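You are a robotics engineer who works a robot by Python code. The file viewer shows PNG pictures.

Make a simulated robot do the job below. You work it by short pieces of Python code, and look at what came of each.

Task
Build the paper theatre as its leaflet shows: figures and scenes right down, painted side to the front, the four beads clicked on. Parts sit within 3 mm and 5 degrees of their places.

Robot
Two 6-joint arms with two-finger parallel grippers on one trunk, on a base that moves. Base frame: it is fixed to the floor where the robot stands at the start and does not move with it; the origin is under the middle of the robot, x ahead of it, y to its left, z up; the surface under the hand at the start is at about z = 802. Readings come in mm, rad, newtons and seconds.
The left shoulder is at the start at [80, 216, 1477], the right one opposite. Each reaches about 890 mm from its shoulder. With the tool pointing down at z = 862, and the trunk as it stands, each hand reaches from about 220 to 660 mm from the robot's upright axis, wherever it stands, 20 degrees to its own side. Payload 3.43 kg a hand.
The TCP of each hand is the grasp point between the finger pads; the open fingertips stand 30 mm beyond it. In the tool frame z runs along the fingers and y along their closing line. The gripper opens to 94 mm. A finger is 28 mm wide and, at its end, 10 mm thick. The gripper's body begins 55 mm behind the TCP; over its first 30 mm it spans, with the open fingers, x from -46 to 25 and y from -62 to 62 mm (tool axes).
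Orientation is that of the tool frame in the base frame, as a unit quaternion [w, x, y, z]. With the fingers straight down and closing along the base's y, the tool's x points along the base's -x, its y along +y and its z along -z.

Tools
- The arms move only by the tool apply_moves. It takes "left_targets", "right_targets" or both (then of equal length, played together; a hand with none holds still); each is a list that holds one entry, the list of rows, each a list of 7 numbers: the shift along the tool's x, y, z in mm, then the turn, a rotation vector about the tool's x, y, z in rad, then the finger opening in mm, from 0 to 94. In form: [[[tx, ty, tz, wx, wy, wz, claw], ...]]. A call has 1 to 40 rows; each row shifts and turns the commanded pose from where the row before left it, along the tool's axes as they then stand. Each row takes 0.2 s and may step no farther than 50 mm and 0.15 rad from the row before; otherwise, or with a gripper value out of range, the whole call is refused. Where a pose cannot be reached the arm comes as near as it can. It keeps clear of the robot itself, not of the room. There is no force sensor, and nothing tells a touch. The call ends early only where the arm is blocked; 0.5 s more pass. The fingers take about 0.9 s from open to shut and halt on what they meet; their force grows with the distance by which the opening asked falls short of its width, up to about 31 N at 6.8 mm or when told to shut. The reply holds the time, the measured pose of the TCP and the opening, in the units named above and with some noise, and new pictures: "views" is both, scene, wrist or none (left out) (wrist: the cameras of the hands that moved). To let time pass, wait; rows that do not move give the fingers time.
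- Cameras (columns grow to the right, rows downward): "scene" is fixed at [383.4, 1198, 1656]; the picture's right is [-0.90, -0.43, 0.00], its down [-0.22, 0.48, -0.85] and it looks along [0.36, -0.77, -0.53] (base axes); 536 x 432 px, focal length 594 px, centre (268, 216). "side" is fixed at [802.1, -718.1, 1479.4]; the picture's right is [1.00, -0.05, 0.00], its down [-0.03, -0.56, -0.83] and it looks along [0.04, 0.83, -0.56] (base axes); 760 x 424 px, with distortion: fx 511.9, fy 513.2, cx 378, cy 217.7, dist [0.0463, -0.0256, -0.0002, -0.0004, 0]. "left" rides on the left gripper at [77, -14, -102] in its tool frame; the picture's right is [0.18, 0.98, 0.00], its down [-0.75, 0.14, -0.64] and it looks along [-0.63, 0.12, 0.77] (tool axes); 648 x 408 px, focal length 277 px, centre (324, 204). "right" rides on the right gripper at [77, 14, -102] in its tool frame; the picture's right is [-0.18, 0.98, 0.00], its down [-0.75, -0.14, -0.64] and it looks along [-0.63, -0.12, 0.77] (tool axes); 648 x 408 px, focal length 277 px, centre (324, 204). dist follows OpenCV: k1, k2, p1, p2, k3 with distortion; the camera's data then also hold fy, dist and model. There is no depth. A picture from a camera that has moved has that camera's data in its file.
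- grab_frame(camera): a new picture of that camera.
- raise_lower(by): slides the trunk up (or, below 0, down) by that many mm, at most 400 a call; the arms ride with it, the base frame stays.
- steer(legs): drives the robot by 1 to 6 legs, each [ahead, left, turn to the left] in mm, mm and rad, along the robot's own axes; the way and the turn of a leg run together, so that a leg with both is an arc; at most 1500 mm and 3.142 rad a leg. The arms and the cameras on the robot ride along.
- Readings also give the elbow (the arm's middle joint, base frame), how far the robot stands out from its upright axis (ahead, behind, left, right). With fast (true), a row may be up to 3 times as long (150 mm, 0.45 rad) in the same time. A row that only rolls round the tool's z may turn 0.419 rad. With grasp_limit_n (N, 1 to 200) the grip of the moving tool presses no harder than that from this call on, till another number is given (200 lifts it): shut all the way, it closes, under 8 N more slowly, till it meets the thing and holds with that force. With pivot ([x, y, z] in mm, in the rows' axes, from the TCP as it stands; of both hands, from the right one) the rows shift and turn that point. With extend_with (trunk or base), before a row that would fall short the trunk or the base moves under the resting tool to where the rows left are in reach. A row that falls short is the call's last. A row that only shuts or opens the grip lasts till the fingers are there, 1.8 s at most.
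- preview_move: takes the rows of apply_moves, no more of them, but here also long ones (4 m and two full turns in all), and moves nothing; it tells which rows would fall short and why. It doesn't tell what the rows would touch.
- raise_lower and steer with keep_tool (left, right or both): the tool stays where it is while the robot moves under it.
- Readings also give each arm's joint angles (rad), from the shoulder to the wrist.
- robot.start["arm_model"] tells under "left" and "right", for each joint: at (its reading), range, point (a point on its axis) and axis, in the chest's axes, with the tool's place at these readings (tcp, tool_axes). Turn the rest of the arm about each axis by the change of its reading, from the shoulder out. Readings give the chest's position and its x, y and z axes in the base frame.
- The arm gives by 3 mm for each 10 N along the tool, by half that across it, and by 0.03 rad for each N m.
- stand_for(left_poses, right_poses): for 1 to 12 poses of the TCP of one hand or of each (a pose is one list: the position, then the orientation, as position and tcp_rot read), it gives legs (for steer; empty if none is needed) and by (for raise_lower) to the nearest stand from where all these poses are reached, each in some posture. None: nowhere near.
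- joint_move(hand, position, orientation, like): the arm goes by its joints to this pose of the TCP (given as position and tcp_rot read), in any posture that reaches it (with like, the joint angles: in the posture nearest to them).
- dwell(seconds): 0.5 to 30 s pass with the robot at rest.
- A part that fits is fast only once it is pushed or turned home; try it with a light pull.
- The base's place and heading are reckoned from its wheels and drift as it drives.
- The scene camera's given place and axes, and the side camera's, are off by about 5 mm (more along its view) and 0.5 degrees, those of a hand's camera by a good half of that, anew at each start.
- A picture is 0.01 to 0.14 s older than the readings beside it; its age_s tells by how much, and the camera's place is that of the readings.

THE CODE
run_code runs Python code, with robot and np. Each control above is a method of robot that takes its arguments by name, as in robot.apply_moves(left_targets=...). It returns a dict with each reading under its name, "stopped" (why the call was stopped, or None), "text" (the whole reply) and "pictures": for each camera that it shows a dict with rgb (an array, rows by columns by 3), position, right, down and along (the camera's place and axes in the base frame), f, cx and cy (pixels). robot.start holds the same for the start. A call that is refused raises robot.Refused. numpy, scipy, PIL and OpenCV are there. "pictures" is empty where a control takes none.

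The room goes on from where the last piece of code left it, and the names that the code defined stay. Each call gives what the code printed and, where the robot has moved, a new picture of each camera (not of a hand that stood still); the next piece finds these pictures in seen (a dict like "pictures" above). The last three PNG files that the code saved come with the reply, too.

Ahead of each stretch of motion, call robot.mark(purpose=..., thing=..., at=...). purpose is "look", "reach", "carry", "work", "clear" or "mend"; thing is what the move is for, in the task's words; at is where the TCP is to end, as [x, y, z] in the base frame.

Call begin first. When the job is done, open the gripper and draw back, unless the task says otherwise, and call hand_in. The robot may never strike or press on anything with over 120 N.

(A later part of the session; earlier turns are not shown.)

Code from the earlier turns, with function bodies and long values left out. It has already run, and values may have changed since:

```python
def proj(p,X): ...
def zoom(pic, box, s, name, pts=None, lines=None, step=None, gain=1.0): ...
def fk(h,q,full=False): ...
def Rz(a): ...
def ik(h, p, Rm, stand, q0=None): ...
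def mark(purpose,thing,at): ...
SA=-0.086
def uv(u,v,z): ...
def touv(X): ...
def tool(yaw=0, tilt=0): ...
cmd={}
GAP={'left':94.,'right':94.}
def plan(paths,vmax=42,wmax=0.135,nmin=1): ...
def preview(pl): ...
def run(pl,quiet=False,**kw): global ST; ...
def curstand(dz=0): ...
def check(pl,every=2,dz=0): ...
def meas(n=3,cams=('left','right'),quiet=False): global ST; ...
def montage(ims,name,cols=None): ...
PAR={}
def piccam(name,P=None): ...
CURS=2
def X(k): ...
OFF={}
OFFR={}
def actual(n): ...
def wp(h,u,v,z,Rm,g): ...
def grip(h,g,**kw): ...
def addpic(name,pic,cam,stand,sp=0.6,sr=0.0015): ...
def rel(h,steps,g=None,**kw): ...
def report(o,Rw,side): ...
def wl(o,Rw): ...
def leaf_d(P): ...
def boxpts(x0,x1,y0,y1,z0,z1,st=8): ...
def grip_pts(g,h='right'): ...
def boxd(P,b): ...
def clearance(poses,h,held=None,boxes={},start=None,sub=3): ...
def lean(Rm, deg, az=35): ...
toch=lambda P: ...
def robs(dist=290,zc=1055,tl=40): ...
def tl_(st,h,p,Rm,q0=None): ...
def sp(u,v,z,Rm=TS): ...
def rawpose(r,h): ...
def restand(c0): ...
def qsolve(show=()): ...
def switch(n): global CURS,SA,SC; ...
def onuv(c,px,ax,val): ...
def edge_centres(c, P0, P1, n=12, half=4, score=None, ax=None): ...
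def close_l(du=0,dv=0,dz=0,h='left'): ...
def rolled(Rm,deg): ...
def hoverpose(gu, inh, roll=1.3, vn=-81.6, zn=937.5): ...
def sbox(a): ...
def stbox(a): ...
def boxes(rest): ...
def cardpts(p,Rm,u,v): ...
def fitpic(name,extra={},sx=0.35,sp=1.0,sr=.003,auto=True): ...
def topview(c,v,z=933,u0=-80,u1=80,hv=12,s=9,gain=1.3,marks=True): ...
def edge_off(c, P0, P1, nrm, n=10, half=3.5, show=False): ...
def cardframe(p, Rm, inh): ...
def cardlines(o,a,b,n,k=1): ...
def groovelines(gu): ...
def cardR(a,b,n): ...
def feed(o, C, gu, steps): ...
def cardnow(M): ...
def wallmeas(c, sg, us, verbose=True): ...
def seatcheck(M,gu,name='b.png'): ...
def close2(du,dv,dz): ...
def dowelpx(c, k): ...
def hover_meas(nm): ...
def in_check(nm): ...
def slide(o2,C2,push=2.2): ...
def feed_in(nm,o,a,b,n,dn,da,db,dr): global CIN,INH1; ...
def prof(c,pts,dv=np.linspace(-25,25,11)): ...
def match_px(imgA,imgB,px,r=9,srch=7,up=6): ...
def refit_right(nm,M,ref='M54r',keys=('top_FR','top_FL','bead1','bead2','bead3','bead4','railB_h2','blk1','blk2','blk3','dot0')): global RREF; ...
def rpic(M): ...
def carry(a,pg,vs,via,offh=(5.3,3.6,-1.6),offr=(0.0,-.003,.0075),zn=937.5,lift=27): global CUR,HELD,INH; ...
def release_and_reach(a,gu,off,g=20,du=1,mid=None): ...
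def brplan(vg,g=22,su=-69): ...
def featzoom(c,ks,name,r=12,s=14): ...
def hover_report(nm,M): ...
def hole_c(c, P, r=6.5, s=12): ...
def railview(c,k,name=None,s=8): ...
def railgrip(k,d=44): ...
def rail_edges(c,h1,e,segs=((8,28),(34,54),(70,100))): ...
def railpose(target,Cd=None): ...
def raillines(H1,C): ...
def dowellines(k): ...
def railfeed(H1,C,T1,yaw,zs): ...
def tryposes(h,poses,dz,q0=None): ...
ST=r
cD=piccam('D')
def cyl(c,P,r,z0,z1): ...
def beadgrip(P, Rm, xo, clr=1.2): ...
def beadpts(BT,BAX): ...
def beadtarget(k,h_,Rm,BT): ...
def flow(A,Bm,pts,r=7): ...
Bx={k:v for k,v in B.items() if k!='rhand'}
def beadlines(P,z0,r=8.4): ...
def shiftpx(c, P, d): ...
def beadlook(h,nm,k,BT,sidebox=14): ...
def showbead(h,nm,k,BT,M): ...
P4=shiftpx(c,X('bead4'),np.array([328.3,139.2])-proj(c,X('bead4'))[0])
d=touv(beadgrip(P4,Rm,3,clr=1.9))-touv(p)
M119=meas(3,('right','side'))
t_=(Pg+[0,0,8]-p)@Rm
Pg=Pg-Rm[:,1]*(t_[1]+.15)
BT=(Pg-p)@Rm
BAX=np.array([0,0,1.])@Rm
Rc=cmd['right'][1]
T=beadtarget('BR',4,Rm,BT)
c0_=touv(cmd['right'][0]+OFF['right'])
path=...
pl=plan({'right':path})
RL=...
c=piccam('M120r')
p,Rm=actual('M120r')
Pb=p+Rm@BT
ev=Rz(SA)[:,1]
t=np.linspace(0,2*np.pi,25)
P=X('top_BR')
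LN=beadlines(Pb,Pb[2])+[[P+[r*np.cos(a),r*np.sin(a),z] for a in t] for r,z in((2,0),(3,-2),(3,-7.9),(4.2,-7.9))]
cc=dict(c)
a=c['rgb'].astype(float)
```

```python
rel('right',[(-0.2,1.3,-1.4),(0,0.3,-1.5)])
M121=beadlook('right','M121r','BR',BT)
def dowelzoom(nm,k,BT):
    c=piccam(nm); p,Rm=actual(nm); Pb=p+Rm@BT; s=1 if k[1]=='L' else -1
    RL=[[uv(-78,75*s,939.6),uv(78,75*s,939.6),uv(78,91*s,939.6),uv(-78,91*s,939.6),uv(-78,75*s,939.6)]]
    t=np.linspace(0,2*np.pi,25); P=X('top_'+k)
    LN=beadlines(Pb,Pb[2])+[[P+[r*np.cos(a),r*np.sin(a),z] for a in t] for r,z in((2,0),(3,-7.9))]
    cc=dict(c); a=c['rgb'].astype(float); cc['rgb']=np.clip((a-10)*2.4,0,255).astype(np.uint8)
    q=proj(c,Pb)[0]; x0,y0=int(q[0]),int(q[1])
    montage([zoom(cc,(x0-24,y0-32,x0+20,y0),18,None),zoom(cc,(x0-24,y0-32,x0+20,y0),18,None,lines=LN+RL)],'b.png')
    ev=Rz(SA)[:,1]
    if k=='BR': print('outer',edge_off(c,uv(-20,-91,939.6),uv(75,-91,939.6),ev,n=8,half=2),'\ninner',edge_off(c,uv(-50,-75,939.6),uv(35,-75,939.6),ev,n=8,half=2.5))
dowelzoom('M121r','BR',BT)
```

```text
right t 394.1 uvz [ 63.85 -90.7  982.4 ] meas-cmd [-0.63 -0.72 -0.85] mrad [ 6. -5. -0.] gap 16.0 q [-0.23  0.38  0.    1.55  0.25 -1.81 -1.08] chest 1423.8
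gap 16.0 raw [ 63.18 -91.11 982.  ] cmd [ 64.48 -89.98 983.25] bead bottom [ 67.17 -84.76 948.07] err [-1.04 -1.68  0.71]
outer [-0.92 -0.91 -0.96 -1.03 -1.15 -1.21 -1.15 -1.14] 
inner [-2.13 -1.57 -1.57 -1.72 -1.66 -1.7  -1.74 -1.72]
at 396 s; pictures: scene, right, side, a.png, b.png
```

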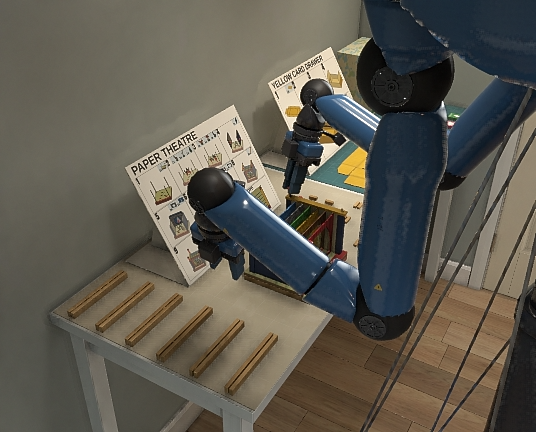

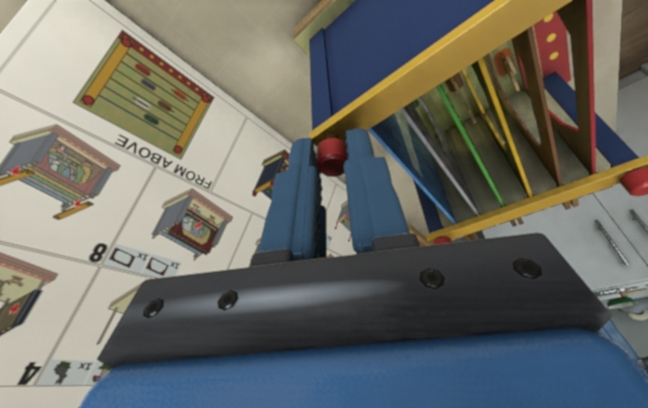

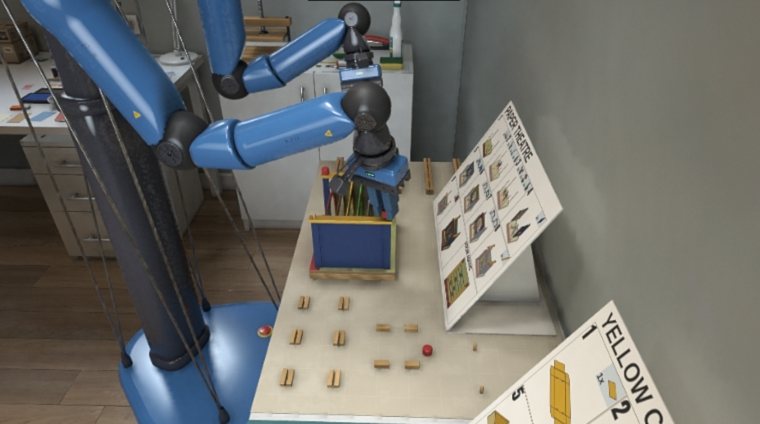

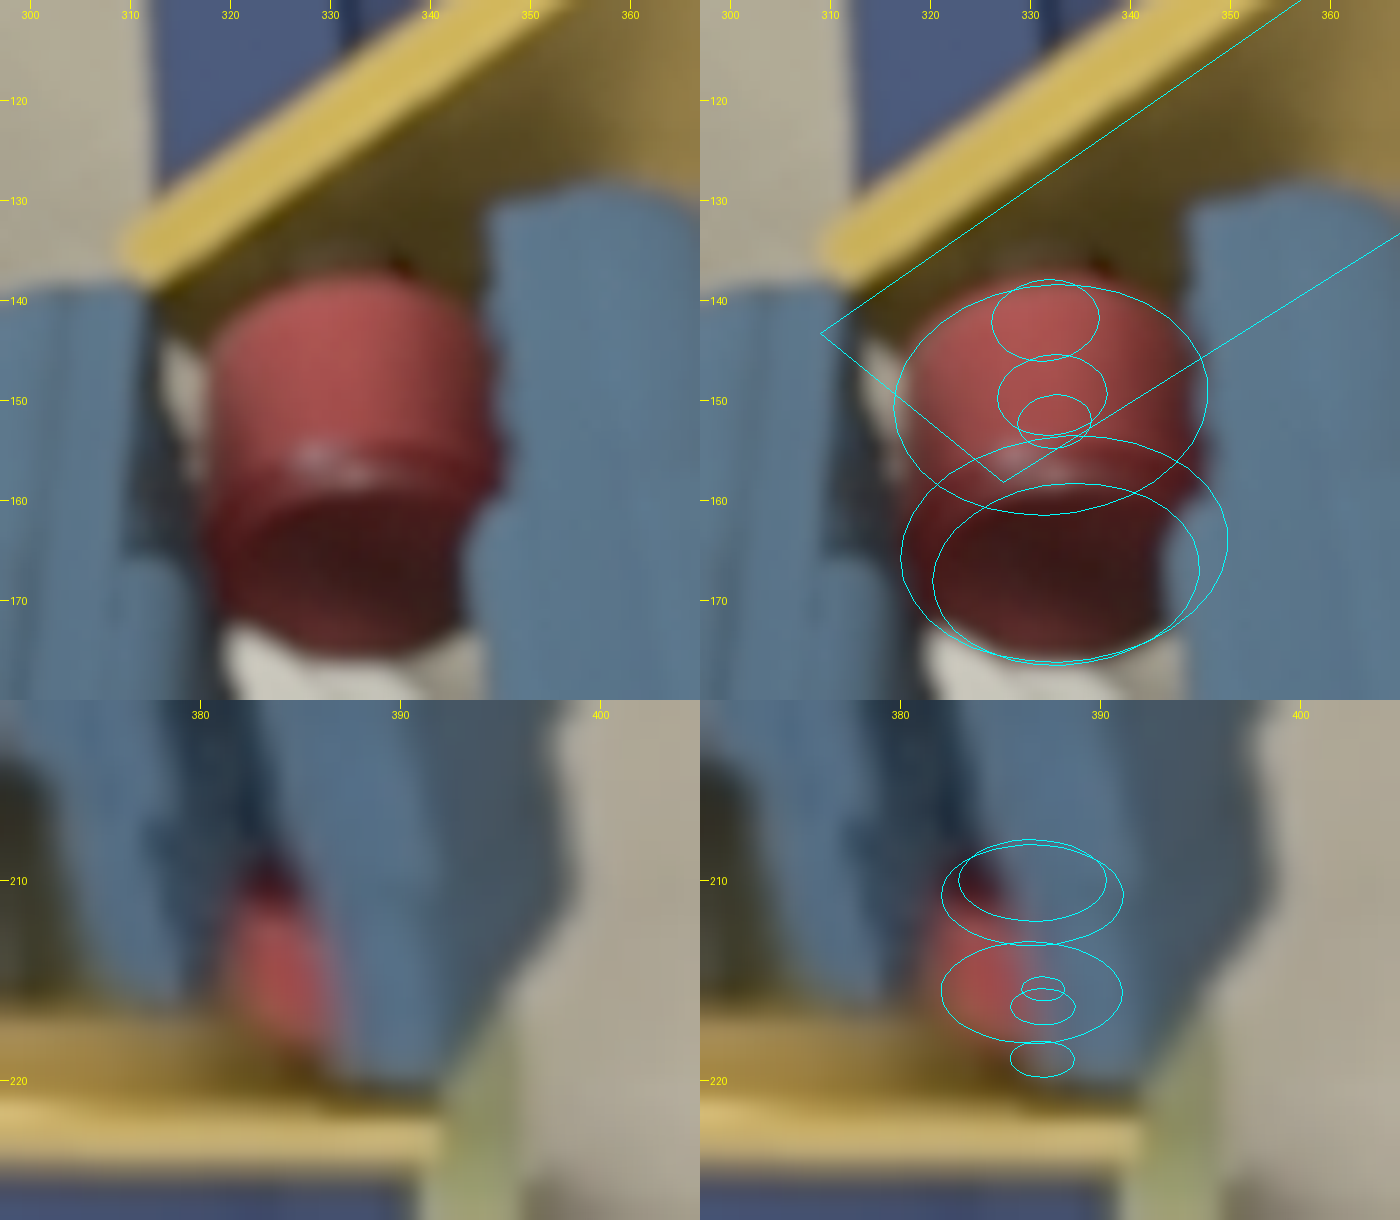

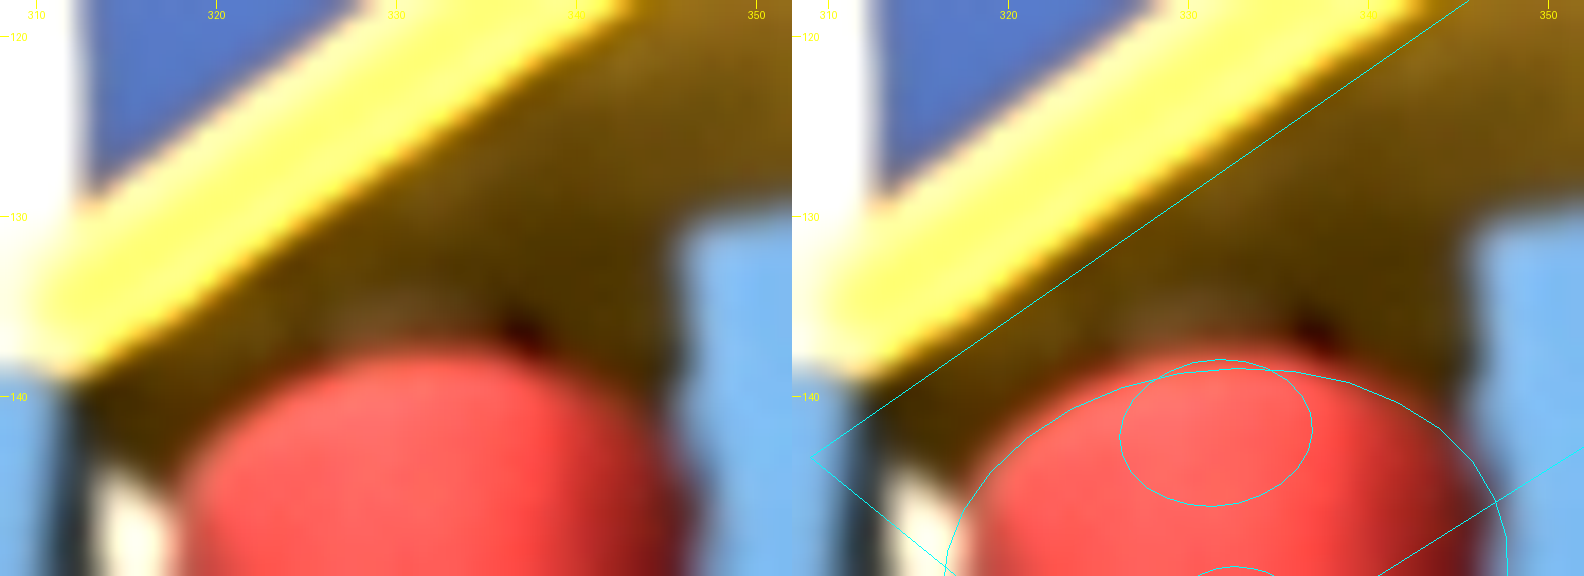

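```python
rel('right',[(0.5,0.45,-0.7),(0,0,-1.3),(0,0,-1.7)])
M122=beadlook('right','M122r','BR',BT)
dowelzoom('M122r','BR',BT)
```

```text
right t 396.5 uvz [ 64.34 -89.06 979.7 ] meas-cmd [-0.65  0.47  0.15] mrad [ 4. -6. -1.] gap 16.0 q [-0.24  0.38  0.    1.54  0.25 -1.8  -1.08] chest 1423.8
gap 16.0 raw [ 64.47 -89.06 979.41] cmd [ 64.98 -89.53 979.55] bead bottom [ 68.49 -82.7  945.49] err [ 0.27  0.39 -1.87]
outer [-0.49 -0.5  -0.57 -0.64 -0.72 -0.79 -0.77 -0.76] 
inner [-1.56 -0.96 -1.08 -1.23 -1.16 -1.21 -1.27 -1.25]
at 398 s; pictures: scene, right, side, a.png, b.png
```

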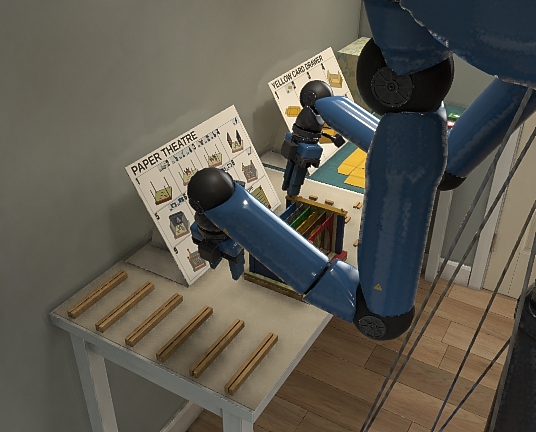

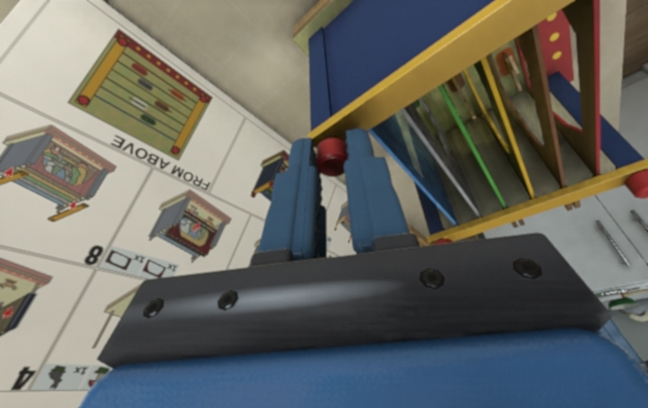

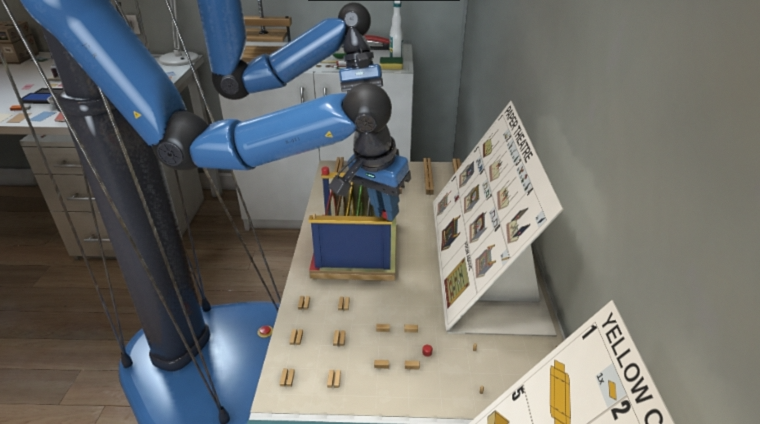

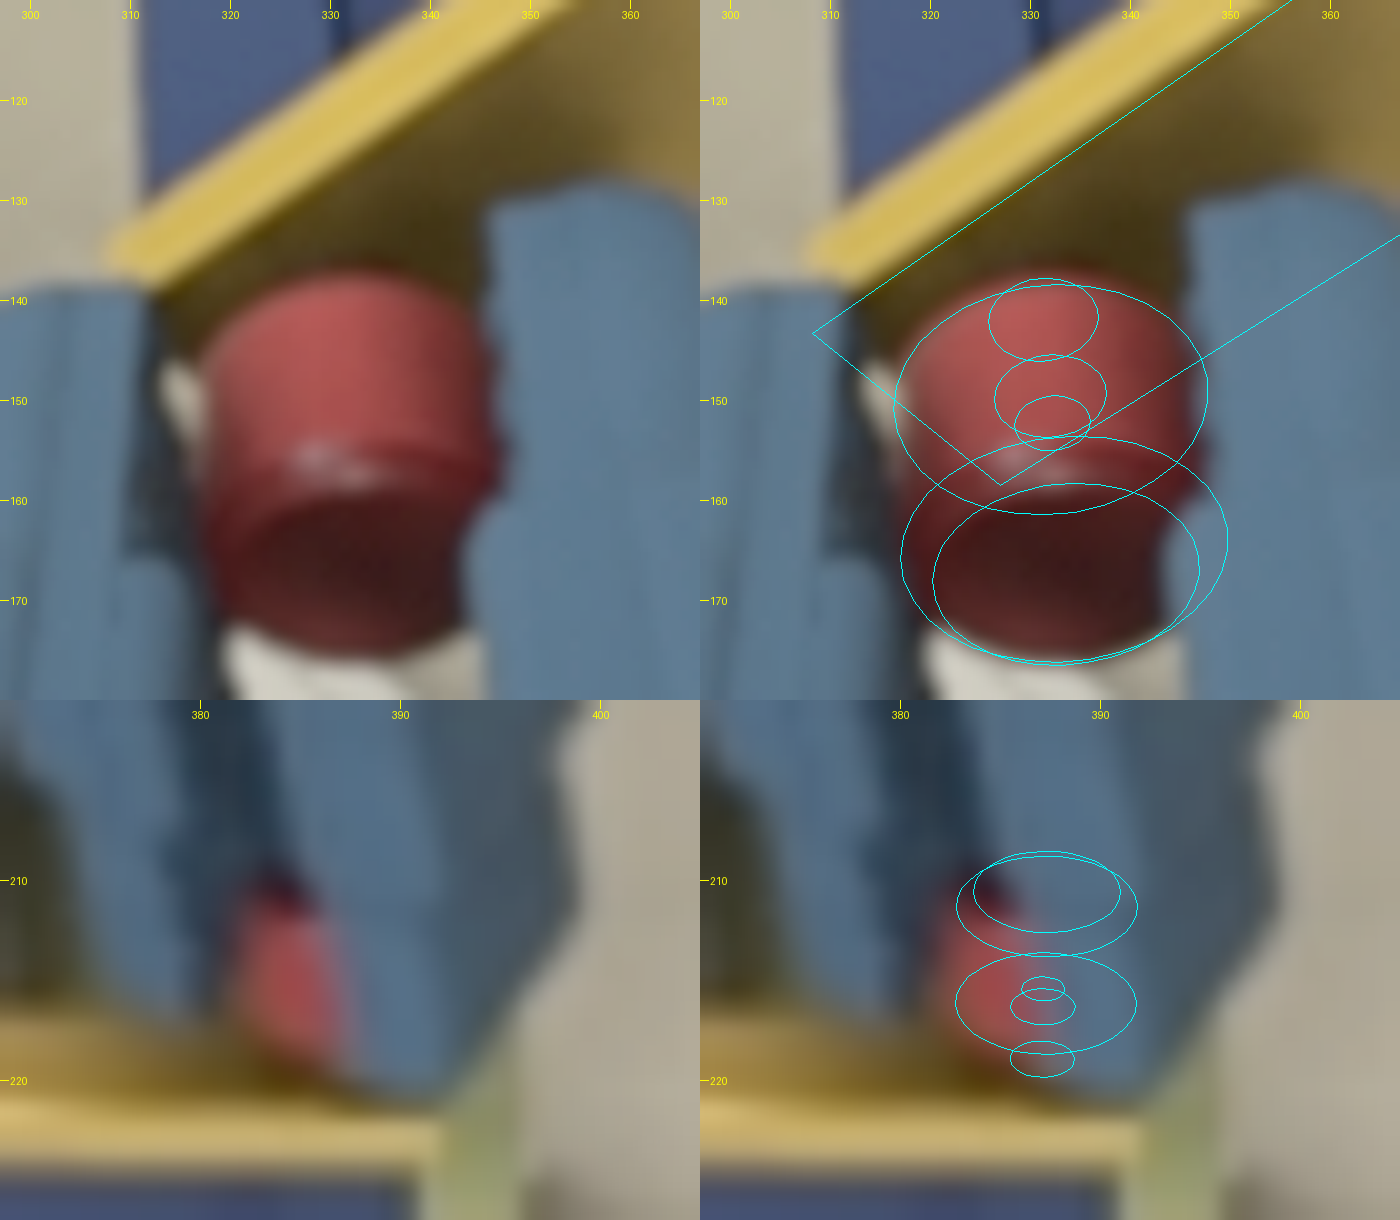

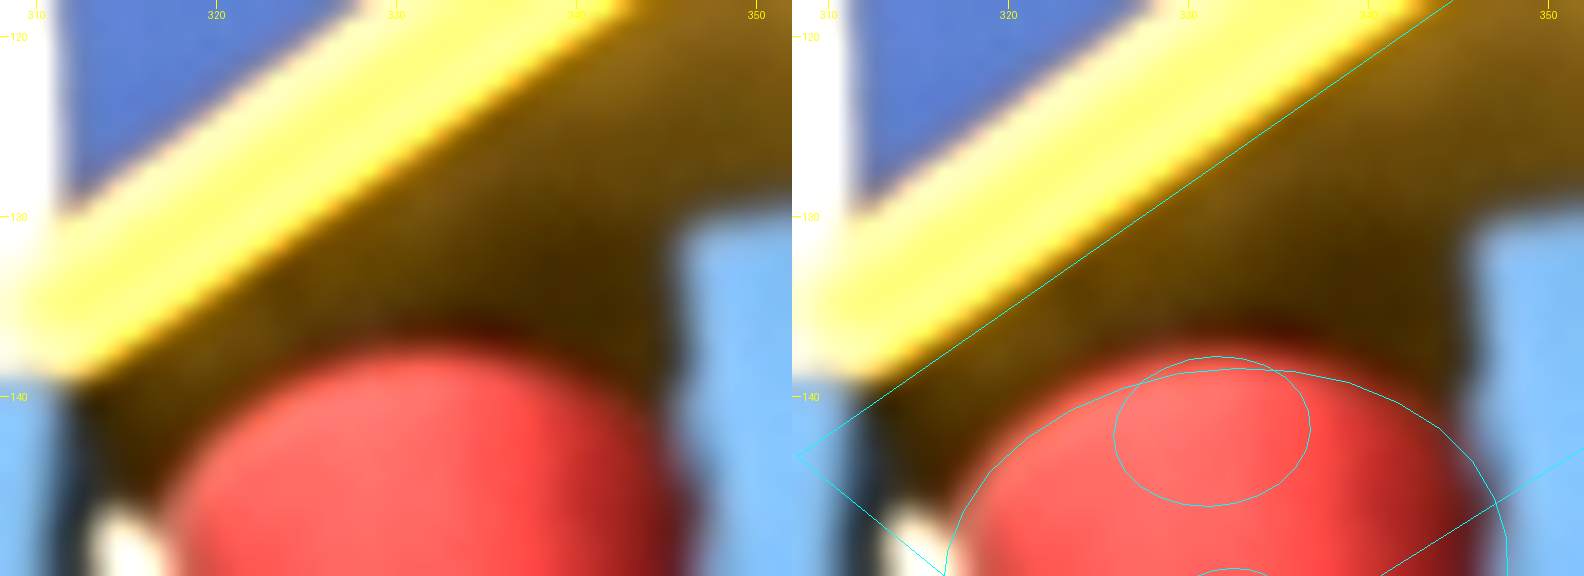

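```python
mark('work','bead',uv(64.4,-89.3,973.5))
rel('right',[(0,-0.2,-1.8),(0,0,-1.7)])
M123=beadlook('right','M123r','BR',BT)
```

```text
right t 398.6 uvz [ 64.13 -88.97 976.9 ] meas-cmd [-0.85  0.76  0.85] mrad [ 4. -6. -1.] gap 16.0 q [-0.24  0.38  0.    1.53  0.25 -1.79 -1.08] chest 1423.8
gap 16.0 raw [ 64.28 -88.19 976.01] cmd [ 64.98 -89.73 976.05] bead bottom [ 68.28 -81.82 942.08] err [ 0.06  1.26 -5.28]
at 400 s; pictures: scene, right, side, a.png
```

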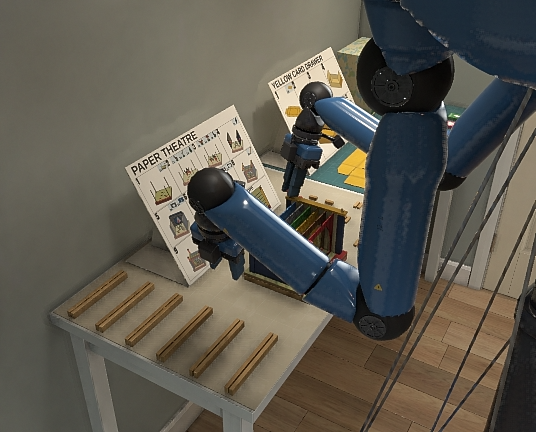

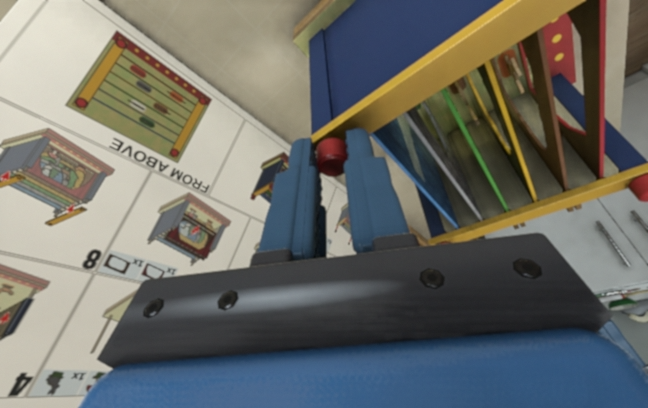

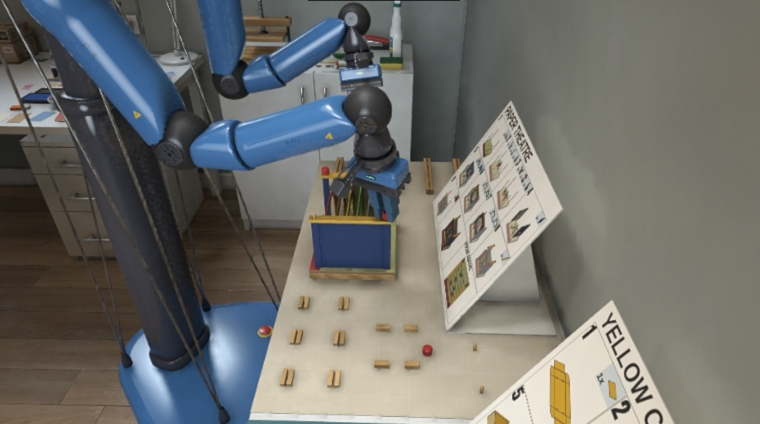

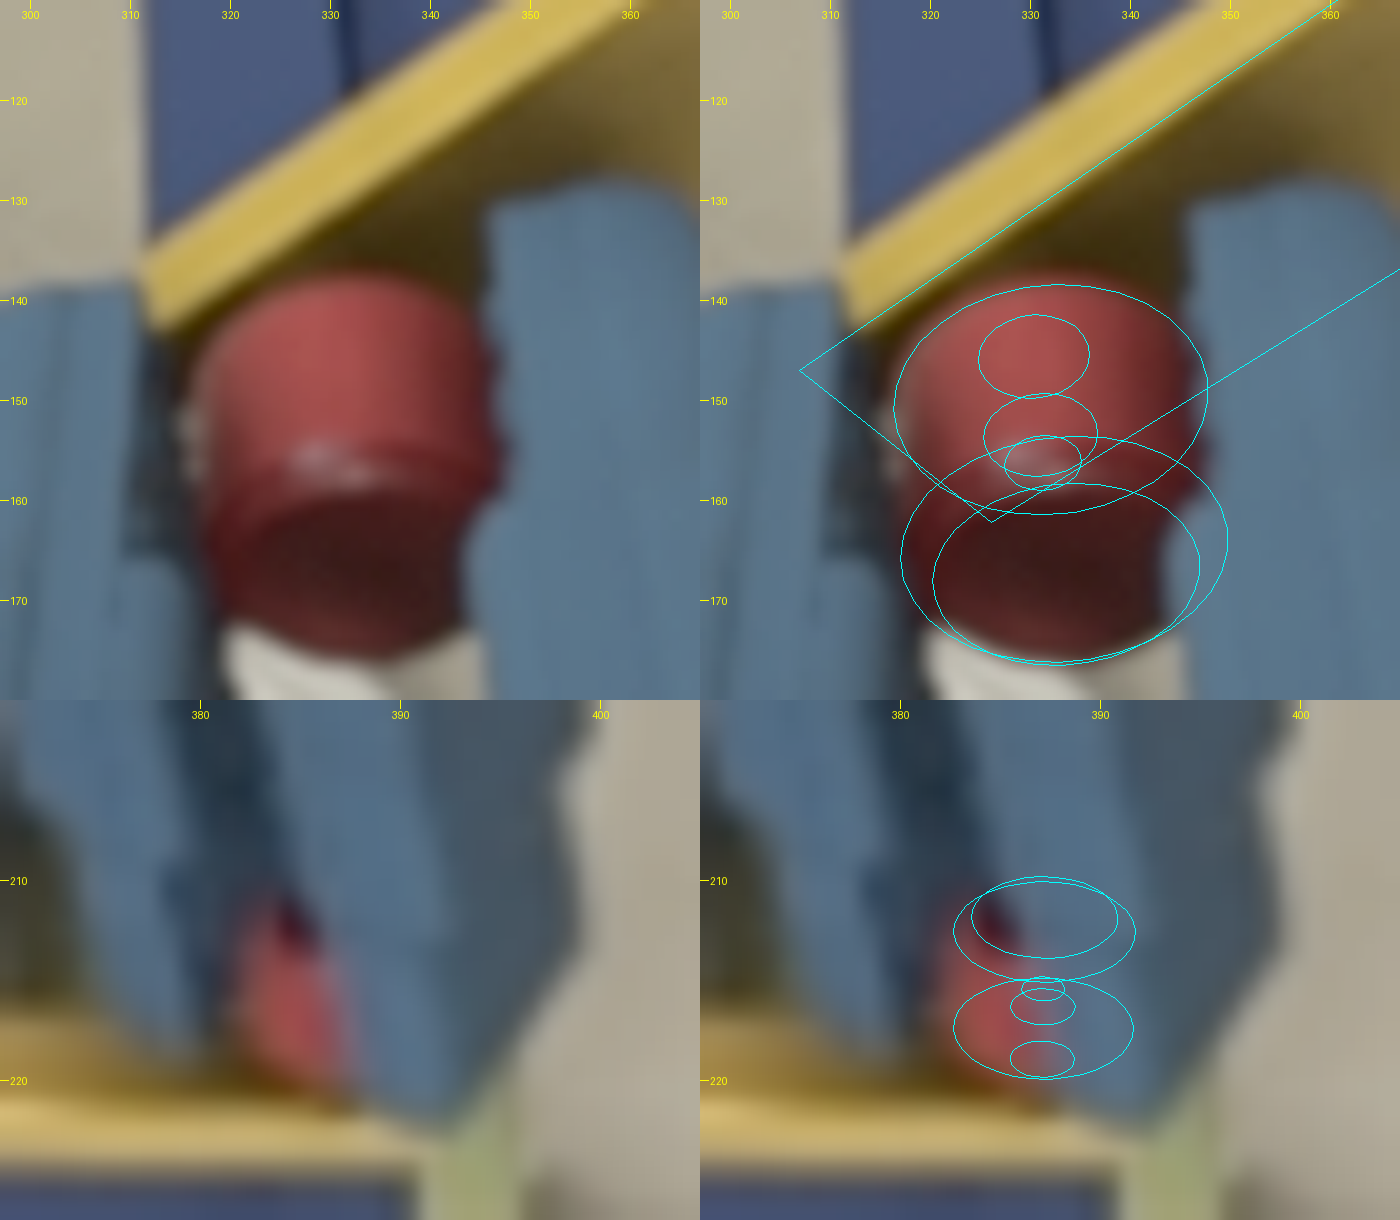

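```python
rel('right',[(0.1,0.2,-3.8),(0.1,0.2,-3.2)])
M124=beadlook('right','M124r','BR',BT)
import shutil; shutil.copy('a.png','b.png')
mark('work','bead',uv(64.4,-89.3,975.5))
rel('right',[(-0.2,-0.4,4.4),(0,0,3.4)])
M125=beadlook('right','M125r','BR',BT)
print('hand',flow(M124['right'],M125['right'],[(332,160),(333,127),(385,130),(446,92),(495,66),(140,100)],r=5))
print('side',flow(M123['side'],M125['side'],[(394,270),(324,171),(314,219),(350,222),(427,350),(312,277)],r=4))
```

```text
right t 400.8 uvz [ 65.31 -88.69 974.  ] meas-cmd [0.13 0.64 4.95] mrad [  4. -14.  -1.] gap 16.0 q [-0.23  0.38  0.    1.52  0.25 -1.78 -1.09] chest 1424.1
gap 16.0 raw [ 65.42 -88.84 973.67] cmd [ 65.18 -89.33 969.05] bead bottom [ 69.56 -82.43 939.77] err [ 1.35  0.65 -7.59]
right t 403.0 uvz [ 65.71 -88.66 973.9 ] meas-cmd [ 0.73  1.07 -2.95] mrad [ 4. -2. -3.] gap 16.0 q [-0.24  0.38  0.    1.53  0.25 -1.79 -1.08] chest 1423.7
gap 16.0 raw [ 64.29 -88.06 974.59] cmd [ 64.98 -89.73 976.85] bead bottom [ 68.23 -81.68 940.66] err [ 0.02  1.4  -6.71]
hand [[0.15, -0.18], [0.03, -0.14], [-0.85, 0.16], [6.59, -4.24], [-1.03, -0.07], [0.01, 0.83]]
side [[-0.12, -0.1], [0.02, -0.32], [-0.14, -0.61], [-5.06, -0.54], [-0.01, 0.01], [-0.18, -0.35]]
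at 405 s; pictures: scene, side, b.png, a.png
```

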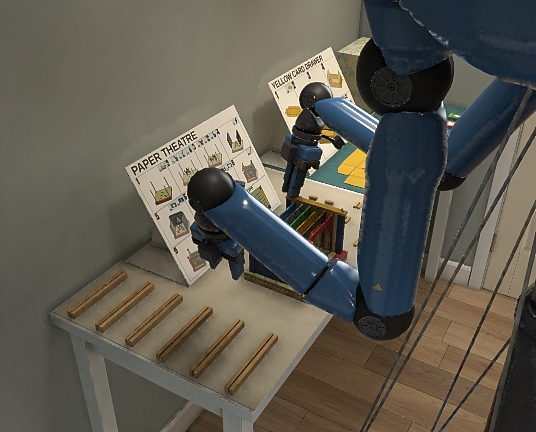

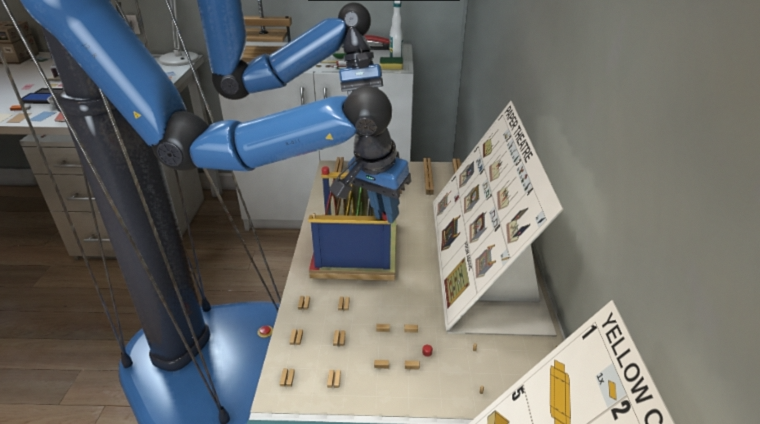

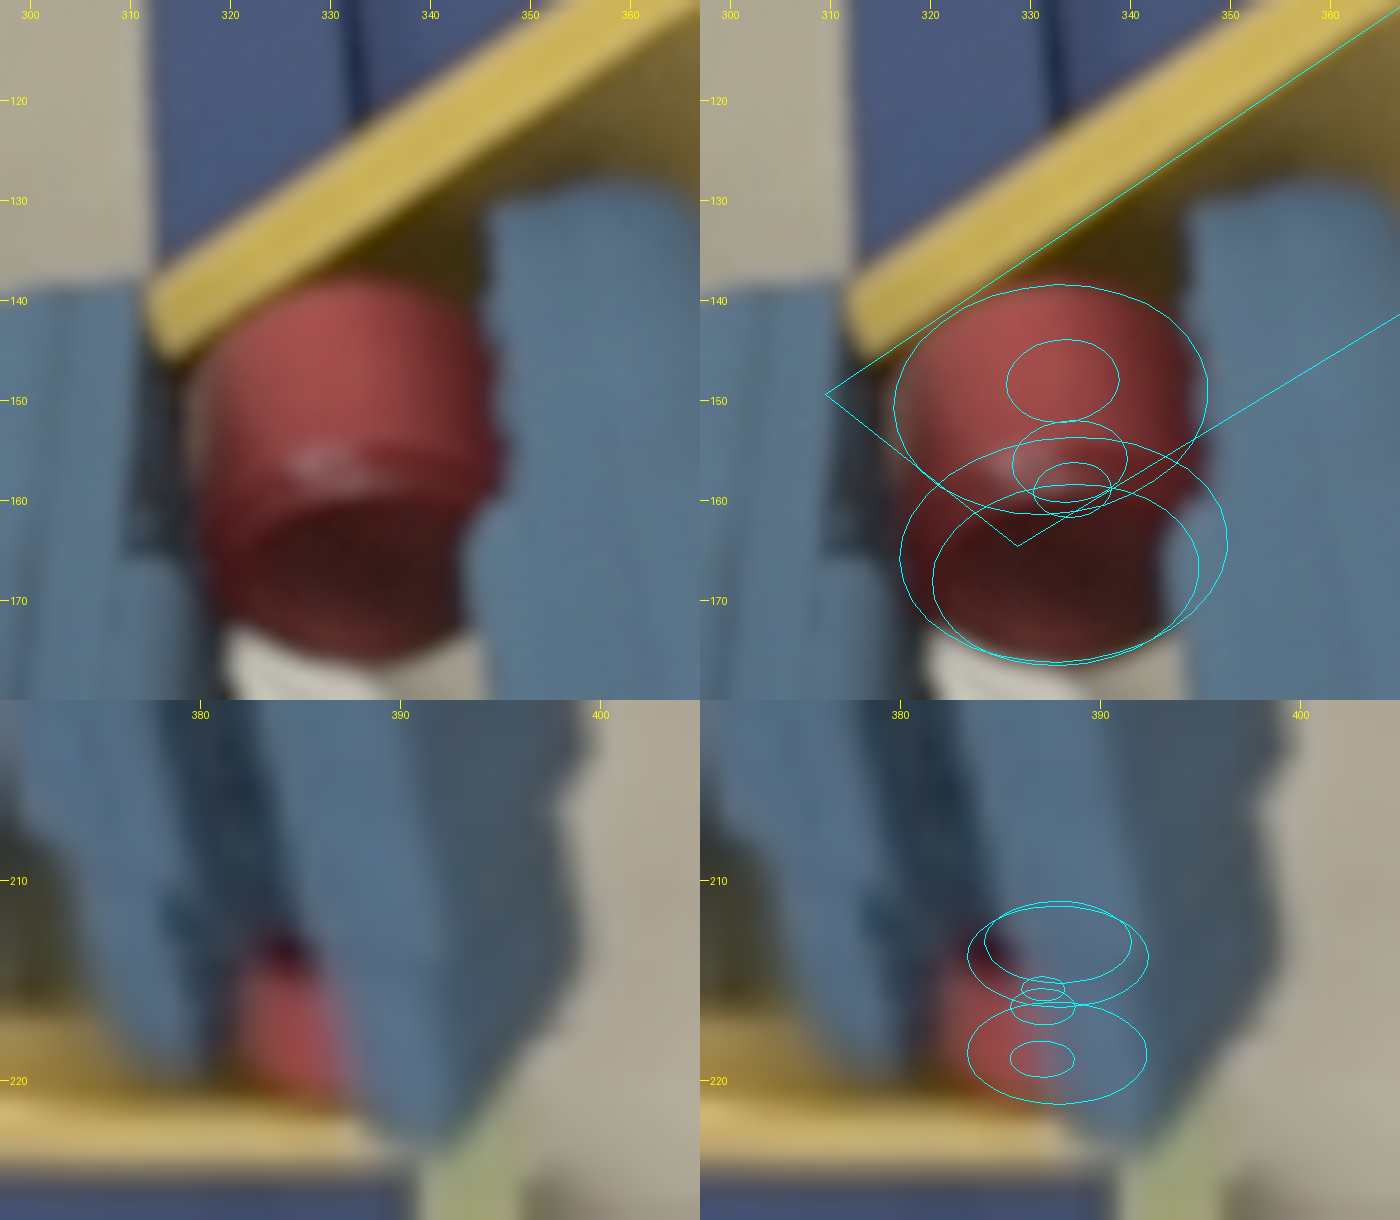

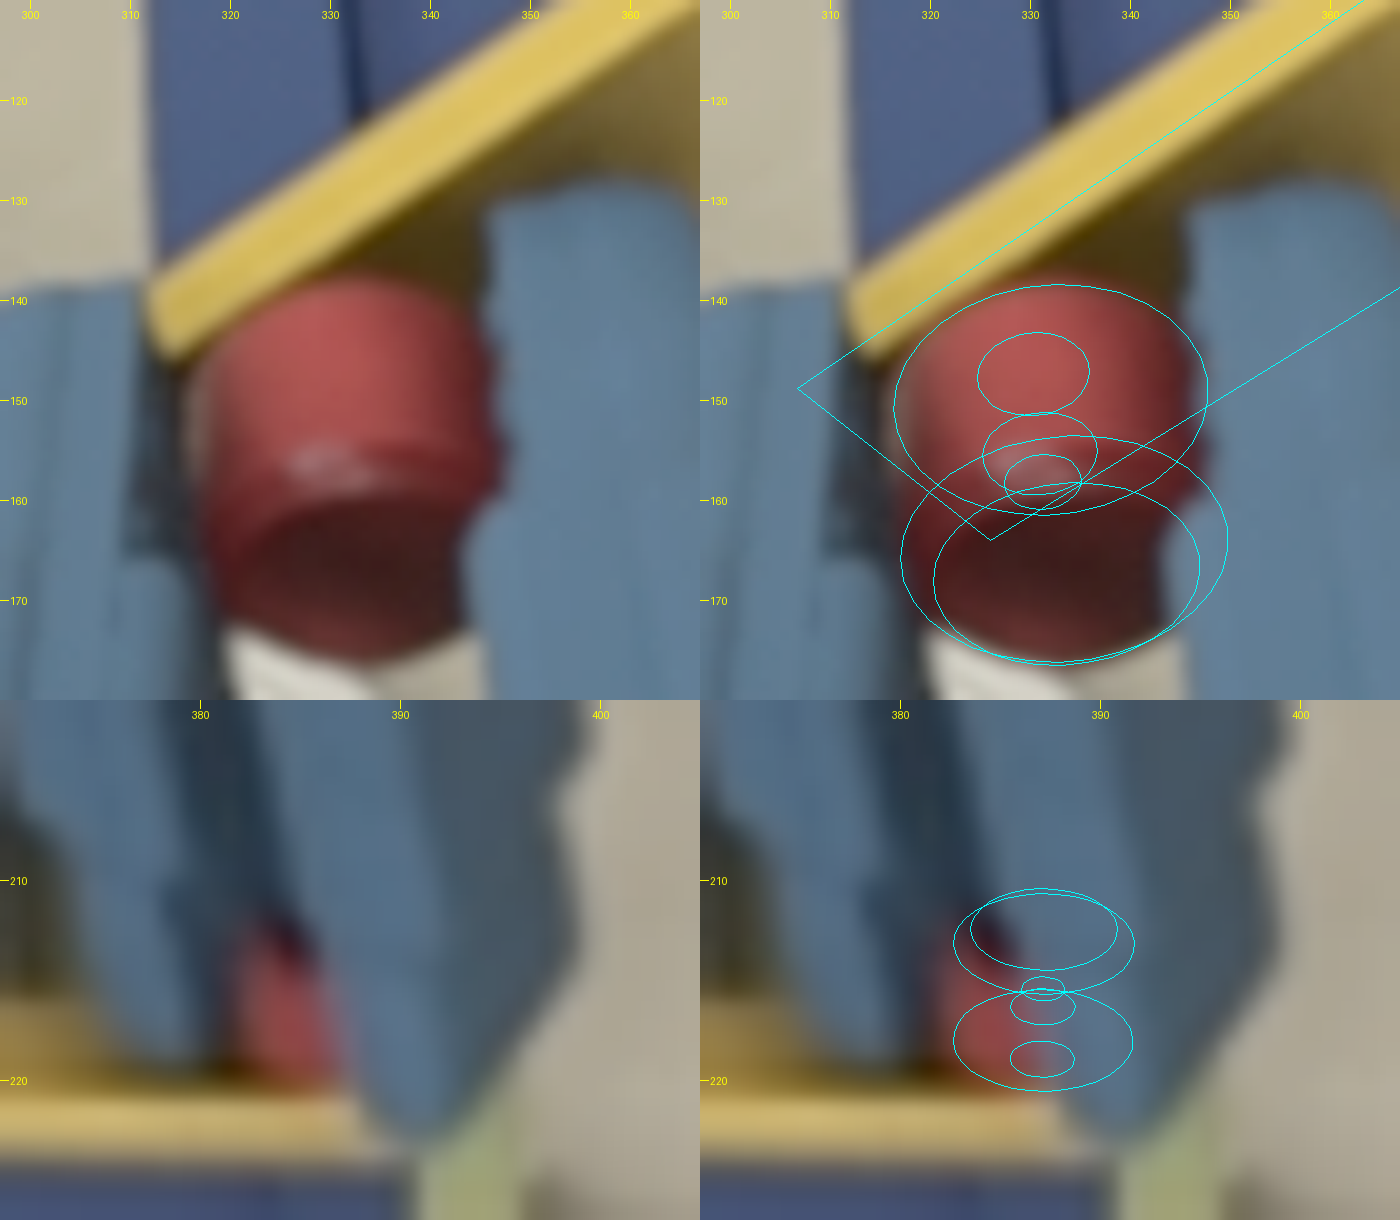

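```python
Bx['beadBR']=(59,77,-92,-74,939,953)
Bx['blk3']=(100,129,-314,-304,802,812); Bx['blk4']=(100,129,-234,-224,802,812); Bx['bead3']=(132.4,149.4,-288.4,-271.4,802,815.5)
save=(dict(cmd),dict(GAP))
p_,R_=cmd['right']; p_=p_+Rz(SA)@[0,0,-2.7]; cmd['right']=(p_,R_); GAP['right']=30
OFF['right']=Rz(SA)@np.array([-0.3,1.2,-0.5]); r0=touv(p_+OFF['right']); print(r0)
pa=[wp('right',r0[0]-1,r0[1]-2,r0[2]+17,R_,30),wp('right',r0[0]+3,r0[1]-32,994,R_,30)]
OFF['right']=Rz(SA)@np.array([-1,3,-2.3])
for yaw,tl in [(30,17),(25,22)]:
    RB3=tool(yaw,tl); g3=touv(beadgrip(X('bead3'),RB3,4,clr=1.8)); print(g3)
    pathR=pa+[wp('right',108,-225,930,tool(yaw+12,tl-1),29),wp('right',g3[0]-4,g3[1]+6,872,RB3,28),wp('right',g3[0],g3[1],g3[2]+15.5,RB3,28)]
    pl=plan({'right':pathR}); print(len(pl['right'])); check(pl,every=4)
    clearance(pl['right'],'right',boxes=Bx); print(preview({'right':pl['right']+[wp('right',*g3,RB3,28)]}))
    clearance([wp('right',*g3,RB3,28)],'right',boxes=Bx,start=pl['right'][-1])
    tryposes('right',[('grip',g3,RB3),('FR',(-74,-86,997),RB3)],0) if False else None
    q0=np.array(ST['right_joint angles'],float)
    for nm,Pp in [('grip',g3),('FR',(-74,-86,995))]:
        q,e=ik('right',uv(*Pp),RB3,curstand(0),q0.copy()); print(nm,q,round(e,1),fk('right',q,True)[2][3])
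cmd.update(save[0]); GAP.update(save[1])
```

```text
[ 64.68 -88.53 973.65]
[ 136.66 -282.32  836.69]
8
right 0 [ 64.71 -98.96 993.07] tip [ 68.59 -92.24 964.09] q [-0.22  0.4   0.    1.56  0.25 -1.84 -1.09] err 0.0 elb [ 251.02 -177.81 -318.95]
right 4 [ 112.31 -235.5   926.03] tip [ 118.66 -230.11  897.21] q [ 0.01  0.56  0.    1.08  0.24 -1.5  -1.06] err 0.0 elb [ 304.21 -217.93 -286.53]
right 7 [ 137.66 -285.32  854.49] tip [ 145.26 -280.93  825.8 ] q [ 0.07  0.89  0.    0.22  0.29 -0.95 -1.09] err 2.5 elb [ 384.04 -236.97 -198.61]
{'hand/leaflet': (33.6, 7), 'hand/wallR': (12.6, 0), 'hand/BR': (11.4, 0), 'hand/placed': (13.2, 0), 'hand/railR': (5.6, 0), 'hand/beadBR': (2.9, 0), 'hand/blk3': (14.9, 7), 'hand/blk4': (25.6, 7), 'hand/bead3': (7.4, 7)}
right hand would fall short: row 9 (row 9: the arm is stretched; short by 15.0 mm and 0.0 rad; the last pose is in reach with the trunk moved by -150.0 mm; with extend_with the robot looks for a place from which the rows are in reach)
{'hand/leaflet': (25.8, 0), 'hand/blk3': (10.1, 0), 'hand/blk4': (22.1, 0), 'hand/bead3': (2.5, 0)}
grip [ 0.07  0.87  0.    0.22  0.3  -0.91 -1.09] 9.7 [ 379.05 -235.13 -206.24]
FR [-0.24 -0.03  0.    2.14  0.18 -1.86 -0.55] 0.0 [ 103.91 -209.58 -363.18]
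[ 134.12 -283.03  836.89]
9
right 0 [ 64.47 -96.88 992.75] tip [ 68.35 -90.15 963.77] q [-0.22  0.4   0.    1.56  0.25 -1.84 -1.09] err 0.0 elb [ 250.36 -177.19 -319.23]
right 4 [ 102.98 -214.1   944.  ] tip [ 110.97 -207.39  915.87] q [ 0.    0.48  0.    1.25  0.31 -1.55 -1.03] err 0.0 elb [ 280.72 -215.93 -303.47]
right 8 [ 135.12 -286.03  854.69] tip [ 145.3  -281.28  826.87] q [ 0.09  0.72  0.    0.53  0.34 -1.03 -1.01] err 0.0 elb [ 346.5  -239.71 -246.48]
{'hand/leaflet': (33.6, 8), 'hand/wallR': (12.4, 0), 'hand/BR': (10.8, 0), 'hand/placed': (13.0, 0), 'hand/railR': (5.4, 0), 'hand/beadBR': (2.3, 0), 'hand/blk3': (14.1, 8), 'hand/blk4': (26.7, 8), 'hand/bead3': (6.9, 8)}
every row is in reach
{'hand/leaflet': (25.8, 0), 'hand/blk3': (8.6, 0), 'hand/blk4': (22.6, 0), 'hand/bead3': (3.0, 0)}
grip [ 0.09  0.85  0.    0.22  0.39 -0.85 -1.09] 0.1 [ 374.74 -241.03 -211.73]
FR [-0.23 -0.09  0.    2.17  0.2  -1.75 -0.48] 0.0 [  84.95 -214.37 -364.  ]
at 405 s; pictures: scene, side
```

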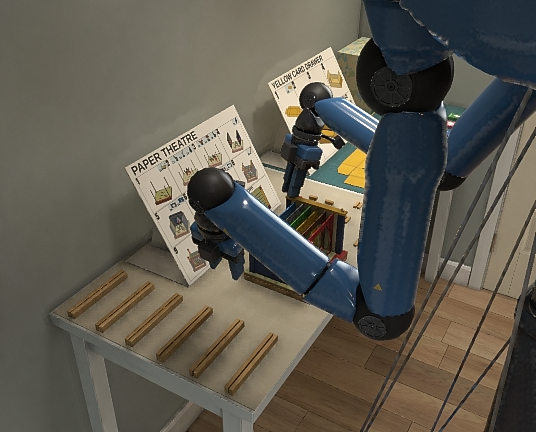

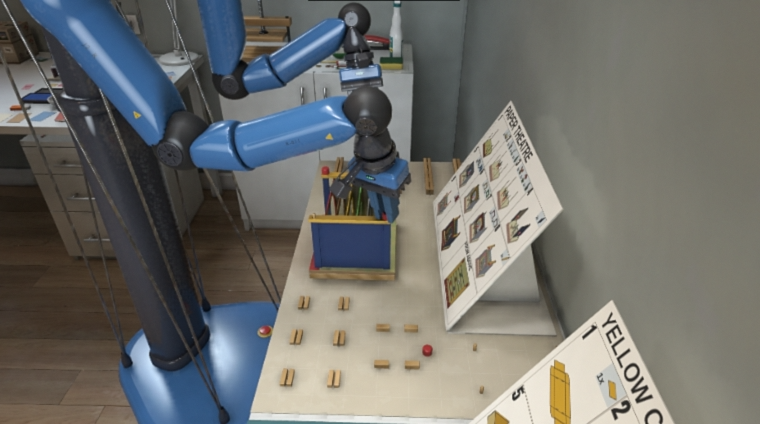

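```python
q0=np.array(ST['right_joint angles'],float)
for yaw,tl in [(15,25),(10,25),(10,28),(0,25),(15,28),(20,28)]:
    RB3=tool(yaw,tl); g3=touv(beadgrip(X('bead3'),RB3,7,clr=1.8)); w=wp('right',*g3,RB3,26)
    print(yaw,tl,g3); clearance([w],'right',boxes=Bx,start=w)
    for nm,Pp in [('grip',g3),('FR',(-75,-85,995)),('FR',(-75,-85,970))]:
        q,e=ik('right',uv(*Pp),RB3,curstand(0),q0.copy()); print('   ',nm,q,round(e,1),fk('right',q,True)[2][3])
```

```text
15 25 [ 134.82 -281.49  836.88]
{'hand/leaflet': (23.6, 0), 'hand/blk3': (7.7, 0), 'hand/blk4': (24.4, 0), 'hand/bead3': (2.6, 0)}
    grip [ 0.08  0.66  0.    0.58  0.34 -0.92 -0.84] 0.0 [ 330.12 -234.86 -263.5 ]
    FR [-0.26 -0.14  0.    2.21  0.14 -1.66 -0.3 ] 0.0 [  67.61 -218.83 -363.83]
    FR [-0.26 -0.16  0.    2.15  0.14 -1.57 -0.31] 0.0 [  58.87 -221.18 -363.4 ]
10 25 [ 134.71 -280.95  836.88]
{'hand/leaflet': (21.6, 0), 'hand/blk3': (5.6, 0), 'hand/blk4': (24.4, 0), 'hand/bead3': (3.3, 0)}
    grip [ 0.06  0.63  0.    0.64  0.3  -0.92 -0.72] 0.0 [ 321.99 -231.26 -271.22]
    FR [-0.29 -0.14  0.    2.21  0.1  -1.64 -0.2 ] 0.0 [  65.63 -219.75 -363.75]
    FR [-0.29 -0.17  0.    2.15  0.1  -1.56 -0.21] 0.0 [  56.95 -222.32 -363.27]
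10 28 [ 133.16 -281.22  836.79]
{'hand/leaflet': (22.7, 0), 'hand/blk3': (5.3, 0), 'hand/blk4': (24.3, 0), 'hand/bead3': (3.3, 0)}
    grip [ 0.08  0.59  0.    0.7   0.34 -0.9  -0.75] 0.0 [ 310.33 -233.21 -281.09]
    FR [-0.28 -0.17  0.    2.23  0.11 -1.58 -0.21] 0.0 [  54.56 -222.81 -363.1 ]
    FR [-0.28 -0.2   0.    2.16  0.11 -1.49 -0.22] 0.0 [  46.28 -225.19 -362.38]
0 25 [ 134.61 -279.85  836.88]
{'hand/leaflet': (21.8, 0), 'hand/blk3': (2.0, 0), 'hand/blk4': (22.9, 0), 'hand/bead3': (4.4, 0)}
    grip [ 0.04  0.59  0.    0.71  0.2  -0.9  -0.47] 0.0 [ 310.52 -224.25 -281.35]
    FR [-0.34 -0.15  0.    2.22  0.   -1.63 -0.  ] 0.0 [  64.22 -221.08 -363.67]
    FR [-0.34 -0.17  0.    2.16  0.   -1.55 -0.  ] 0.0 [  55.68 -224.11 -363.15]
15 28 [ 133.31 -281.89  836.79]
{'hand/leaflet': (24.7, 0), 'hand/blk3': (7.4, 0), 'hand/blk4': (24.4, 0), 'hand/bead3': (2.6, 0)}
    grip [ 0.09  0.62  0.    0.64  0.39 -0.91 -0.88] 0.0 [ 318.76 -237.17 -273.67]
    FR [-0.25 -0.17  0.    2.22  0.16 -1.59 -0.31] 0.0 [  56.78 -221.45 -363.28]
    FR [-0.25 -0.19  0.    2.16  0.16 -1.51 -0.32] 0.0 [  48.44 -223.59 -362.61]
20 28 [ 133.52 -282.55  836.79]
{'hand/leaflet': (26.3, 0), 'hand/blk3': (9.6, 0), 'hand/blk4': (24.3, 0), 'hand/bead3': (2.4, 0)}
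    grip [ 0.1   0.66  0.    0.56  0.44 -0.91 -1.01] 0.0 [ 329.35 -241.29 -263.68]
    FR [-0.22 -0.16  0.    2.21  0.21 -1.61 -0.41] 0.0 [  59.97 -220.06 -363.48]
    FR [-0.22 -0.18  0.    2.15  0.21 -1.53 -0.43] 0.0 [  51.58 -221.96 -362.9 ]
at 405 s; pictures: none, as the robot has not moved
```

```python
RB3=tool(15,25); g3=touv(beadgrip(X('bead3'),RB3,6.5,clr=1.9))
save=(dict(cmd),dict(GAP)); cmd['right']=(p_,R_); GAP['right']=30
OFF['right']=Rz(SA)@np.array([-1,3,-2.3])
pathR=pa+[wp('right',102,-220,935,tool(32,21),29),wp('right',g3[0]-4,g3[1]+6,874,RB3,27),wp('right',g3[0],g3[1],g3[2]+16.5,RB3,27)]
pl=plan({'right':pathR}); print(len(pl['right'])); clearance(pl['right'],'right',boxes=Bx); t=preview(pl); print(t)
cmd.update(save[0]); GAP.update(save[1])
if t.startswith('every'):
    mark('clear','bead',uv(r0[0]+3,r0[1]-32,994))
    run({'right':[(p_,R_,0),(p_,R_,30),(p_,R_,30),(p_,R_,30)]})
    assert ST['right_finger_gap']>26
    mark('reach','bead',uv(*g3))
    run(pl)
    M126=meas(2,('right','side'))
    addpic('M126r',M126['right'],'right',CURS); c=piccam('M126r')
    zoom(c,(260,60,400,220),7,'a.png',gain=1.3,lines=beadlines(X('bead3'),802.4),pts=[X('blk3')])
    cD['rgb']=M126['side']['rgb']
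    zoom(cD,(300,155,460,375),5,'b.png',gain=1.2,pts=[X('top_'+k) for k in ('FL','FR','BL','BR')])
```

```text
10
{'hand/leaflet': (30.2, 9), 'hand/wallR': (12.5, 0), 'hand/BR': (11.0, 0), 'hand/placed': (13.1, 0), 'hand/railR': (5.5, 0), 'hand/beadBR': (2.5, 0), 'hand/blk3': (14.2, 9), 'hand/blk4': (26.3, 9), 'hand/bead3': (5.8, 9)}
every row is in reach
right t 405.6 uvz [ 64.25 -89.27 974.4 ] meas-cmd [-0.73  0.46  0.25] mrad [ 4. -4. -1.] gap 29.9 q [-0.23  0.38  0.    1.52  0.25 -1.79 -1.08] chest 1424.8
right t 408.5 uvz [ 134.14 -282.44  854.5 ] meas-cmd [-1.25  2.17 -1.28] mrad [ 0.  1. -7.] gap 30.8 q [ 0.08  0.61  0.    0.73  0.32 -1.02 -0.8 ] chest 1424.8
left uvz [ 10.06 275.38 998.55] meas-cmd [5.16 3.38 1.15] mrad [ 3.8 -2.5  4.9] sd [0.   0.   0.05] gap 39.6 chest 1424.8
right uvz [ 134.29 -282.68  853.85] meas-cmd [-1.1   1.93 -1.94] mrad [-0.1  0.5 -7.5] sd [0.03 0.25 1.1 ] gap 27.0 chest 1424.8
at 410 s; pictures: scene, right, side, a.png, b.png
```

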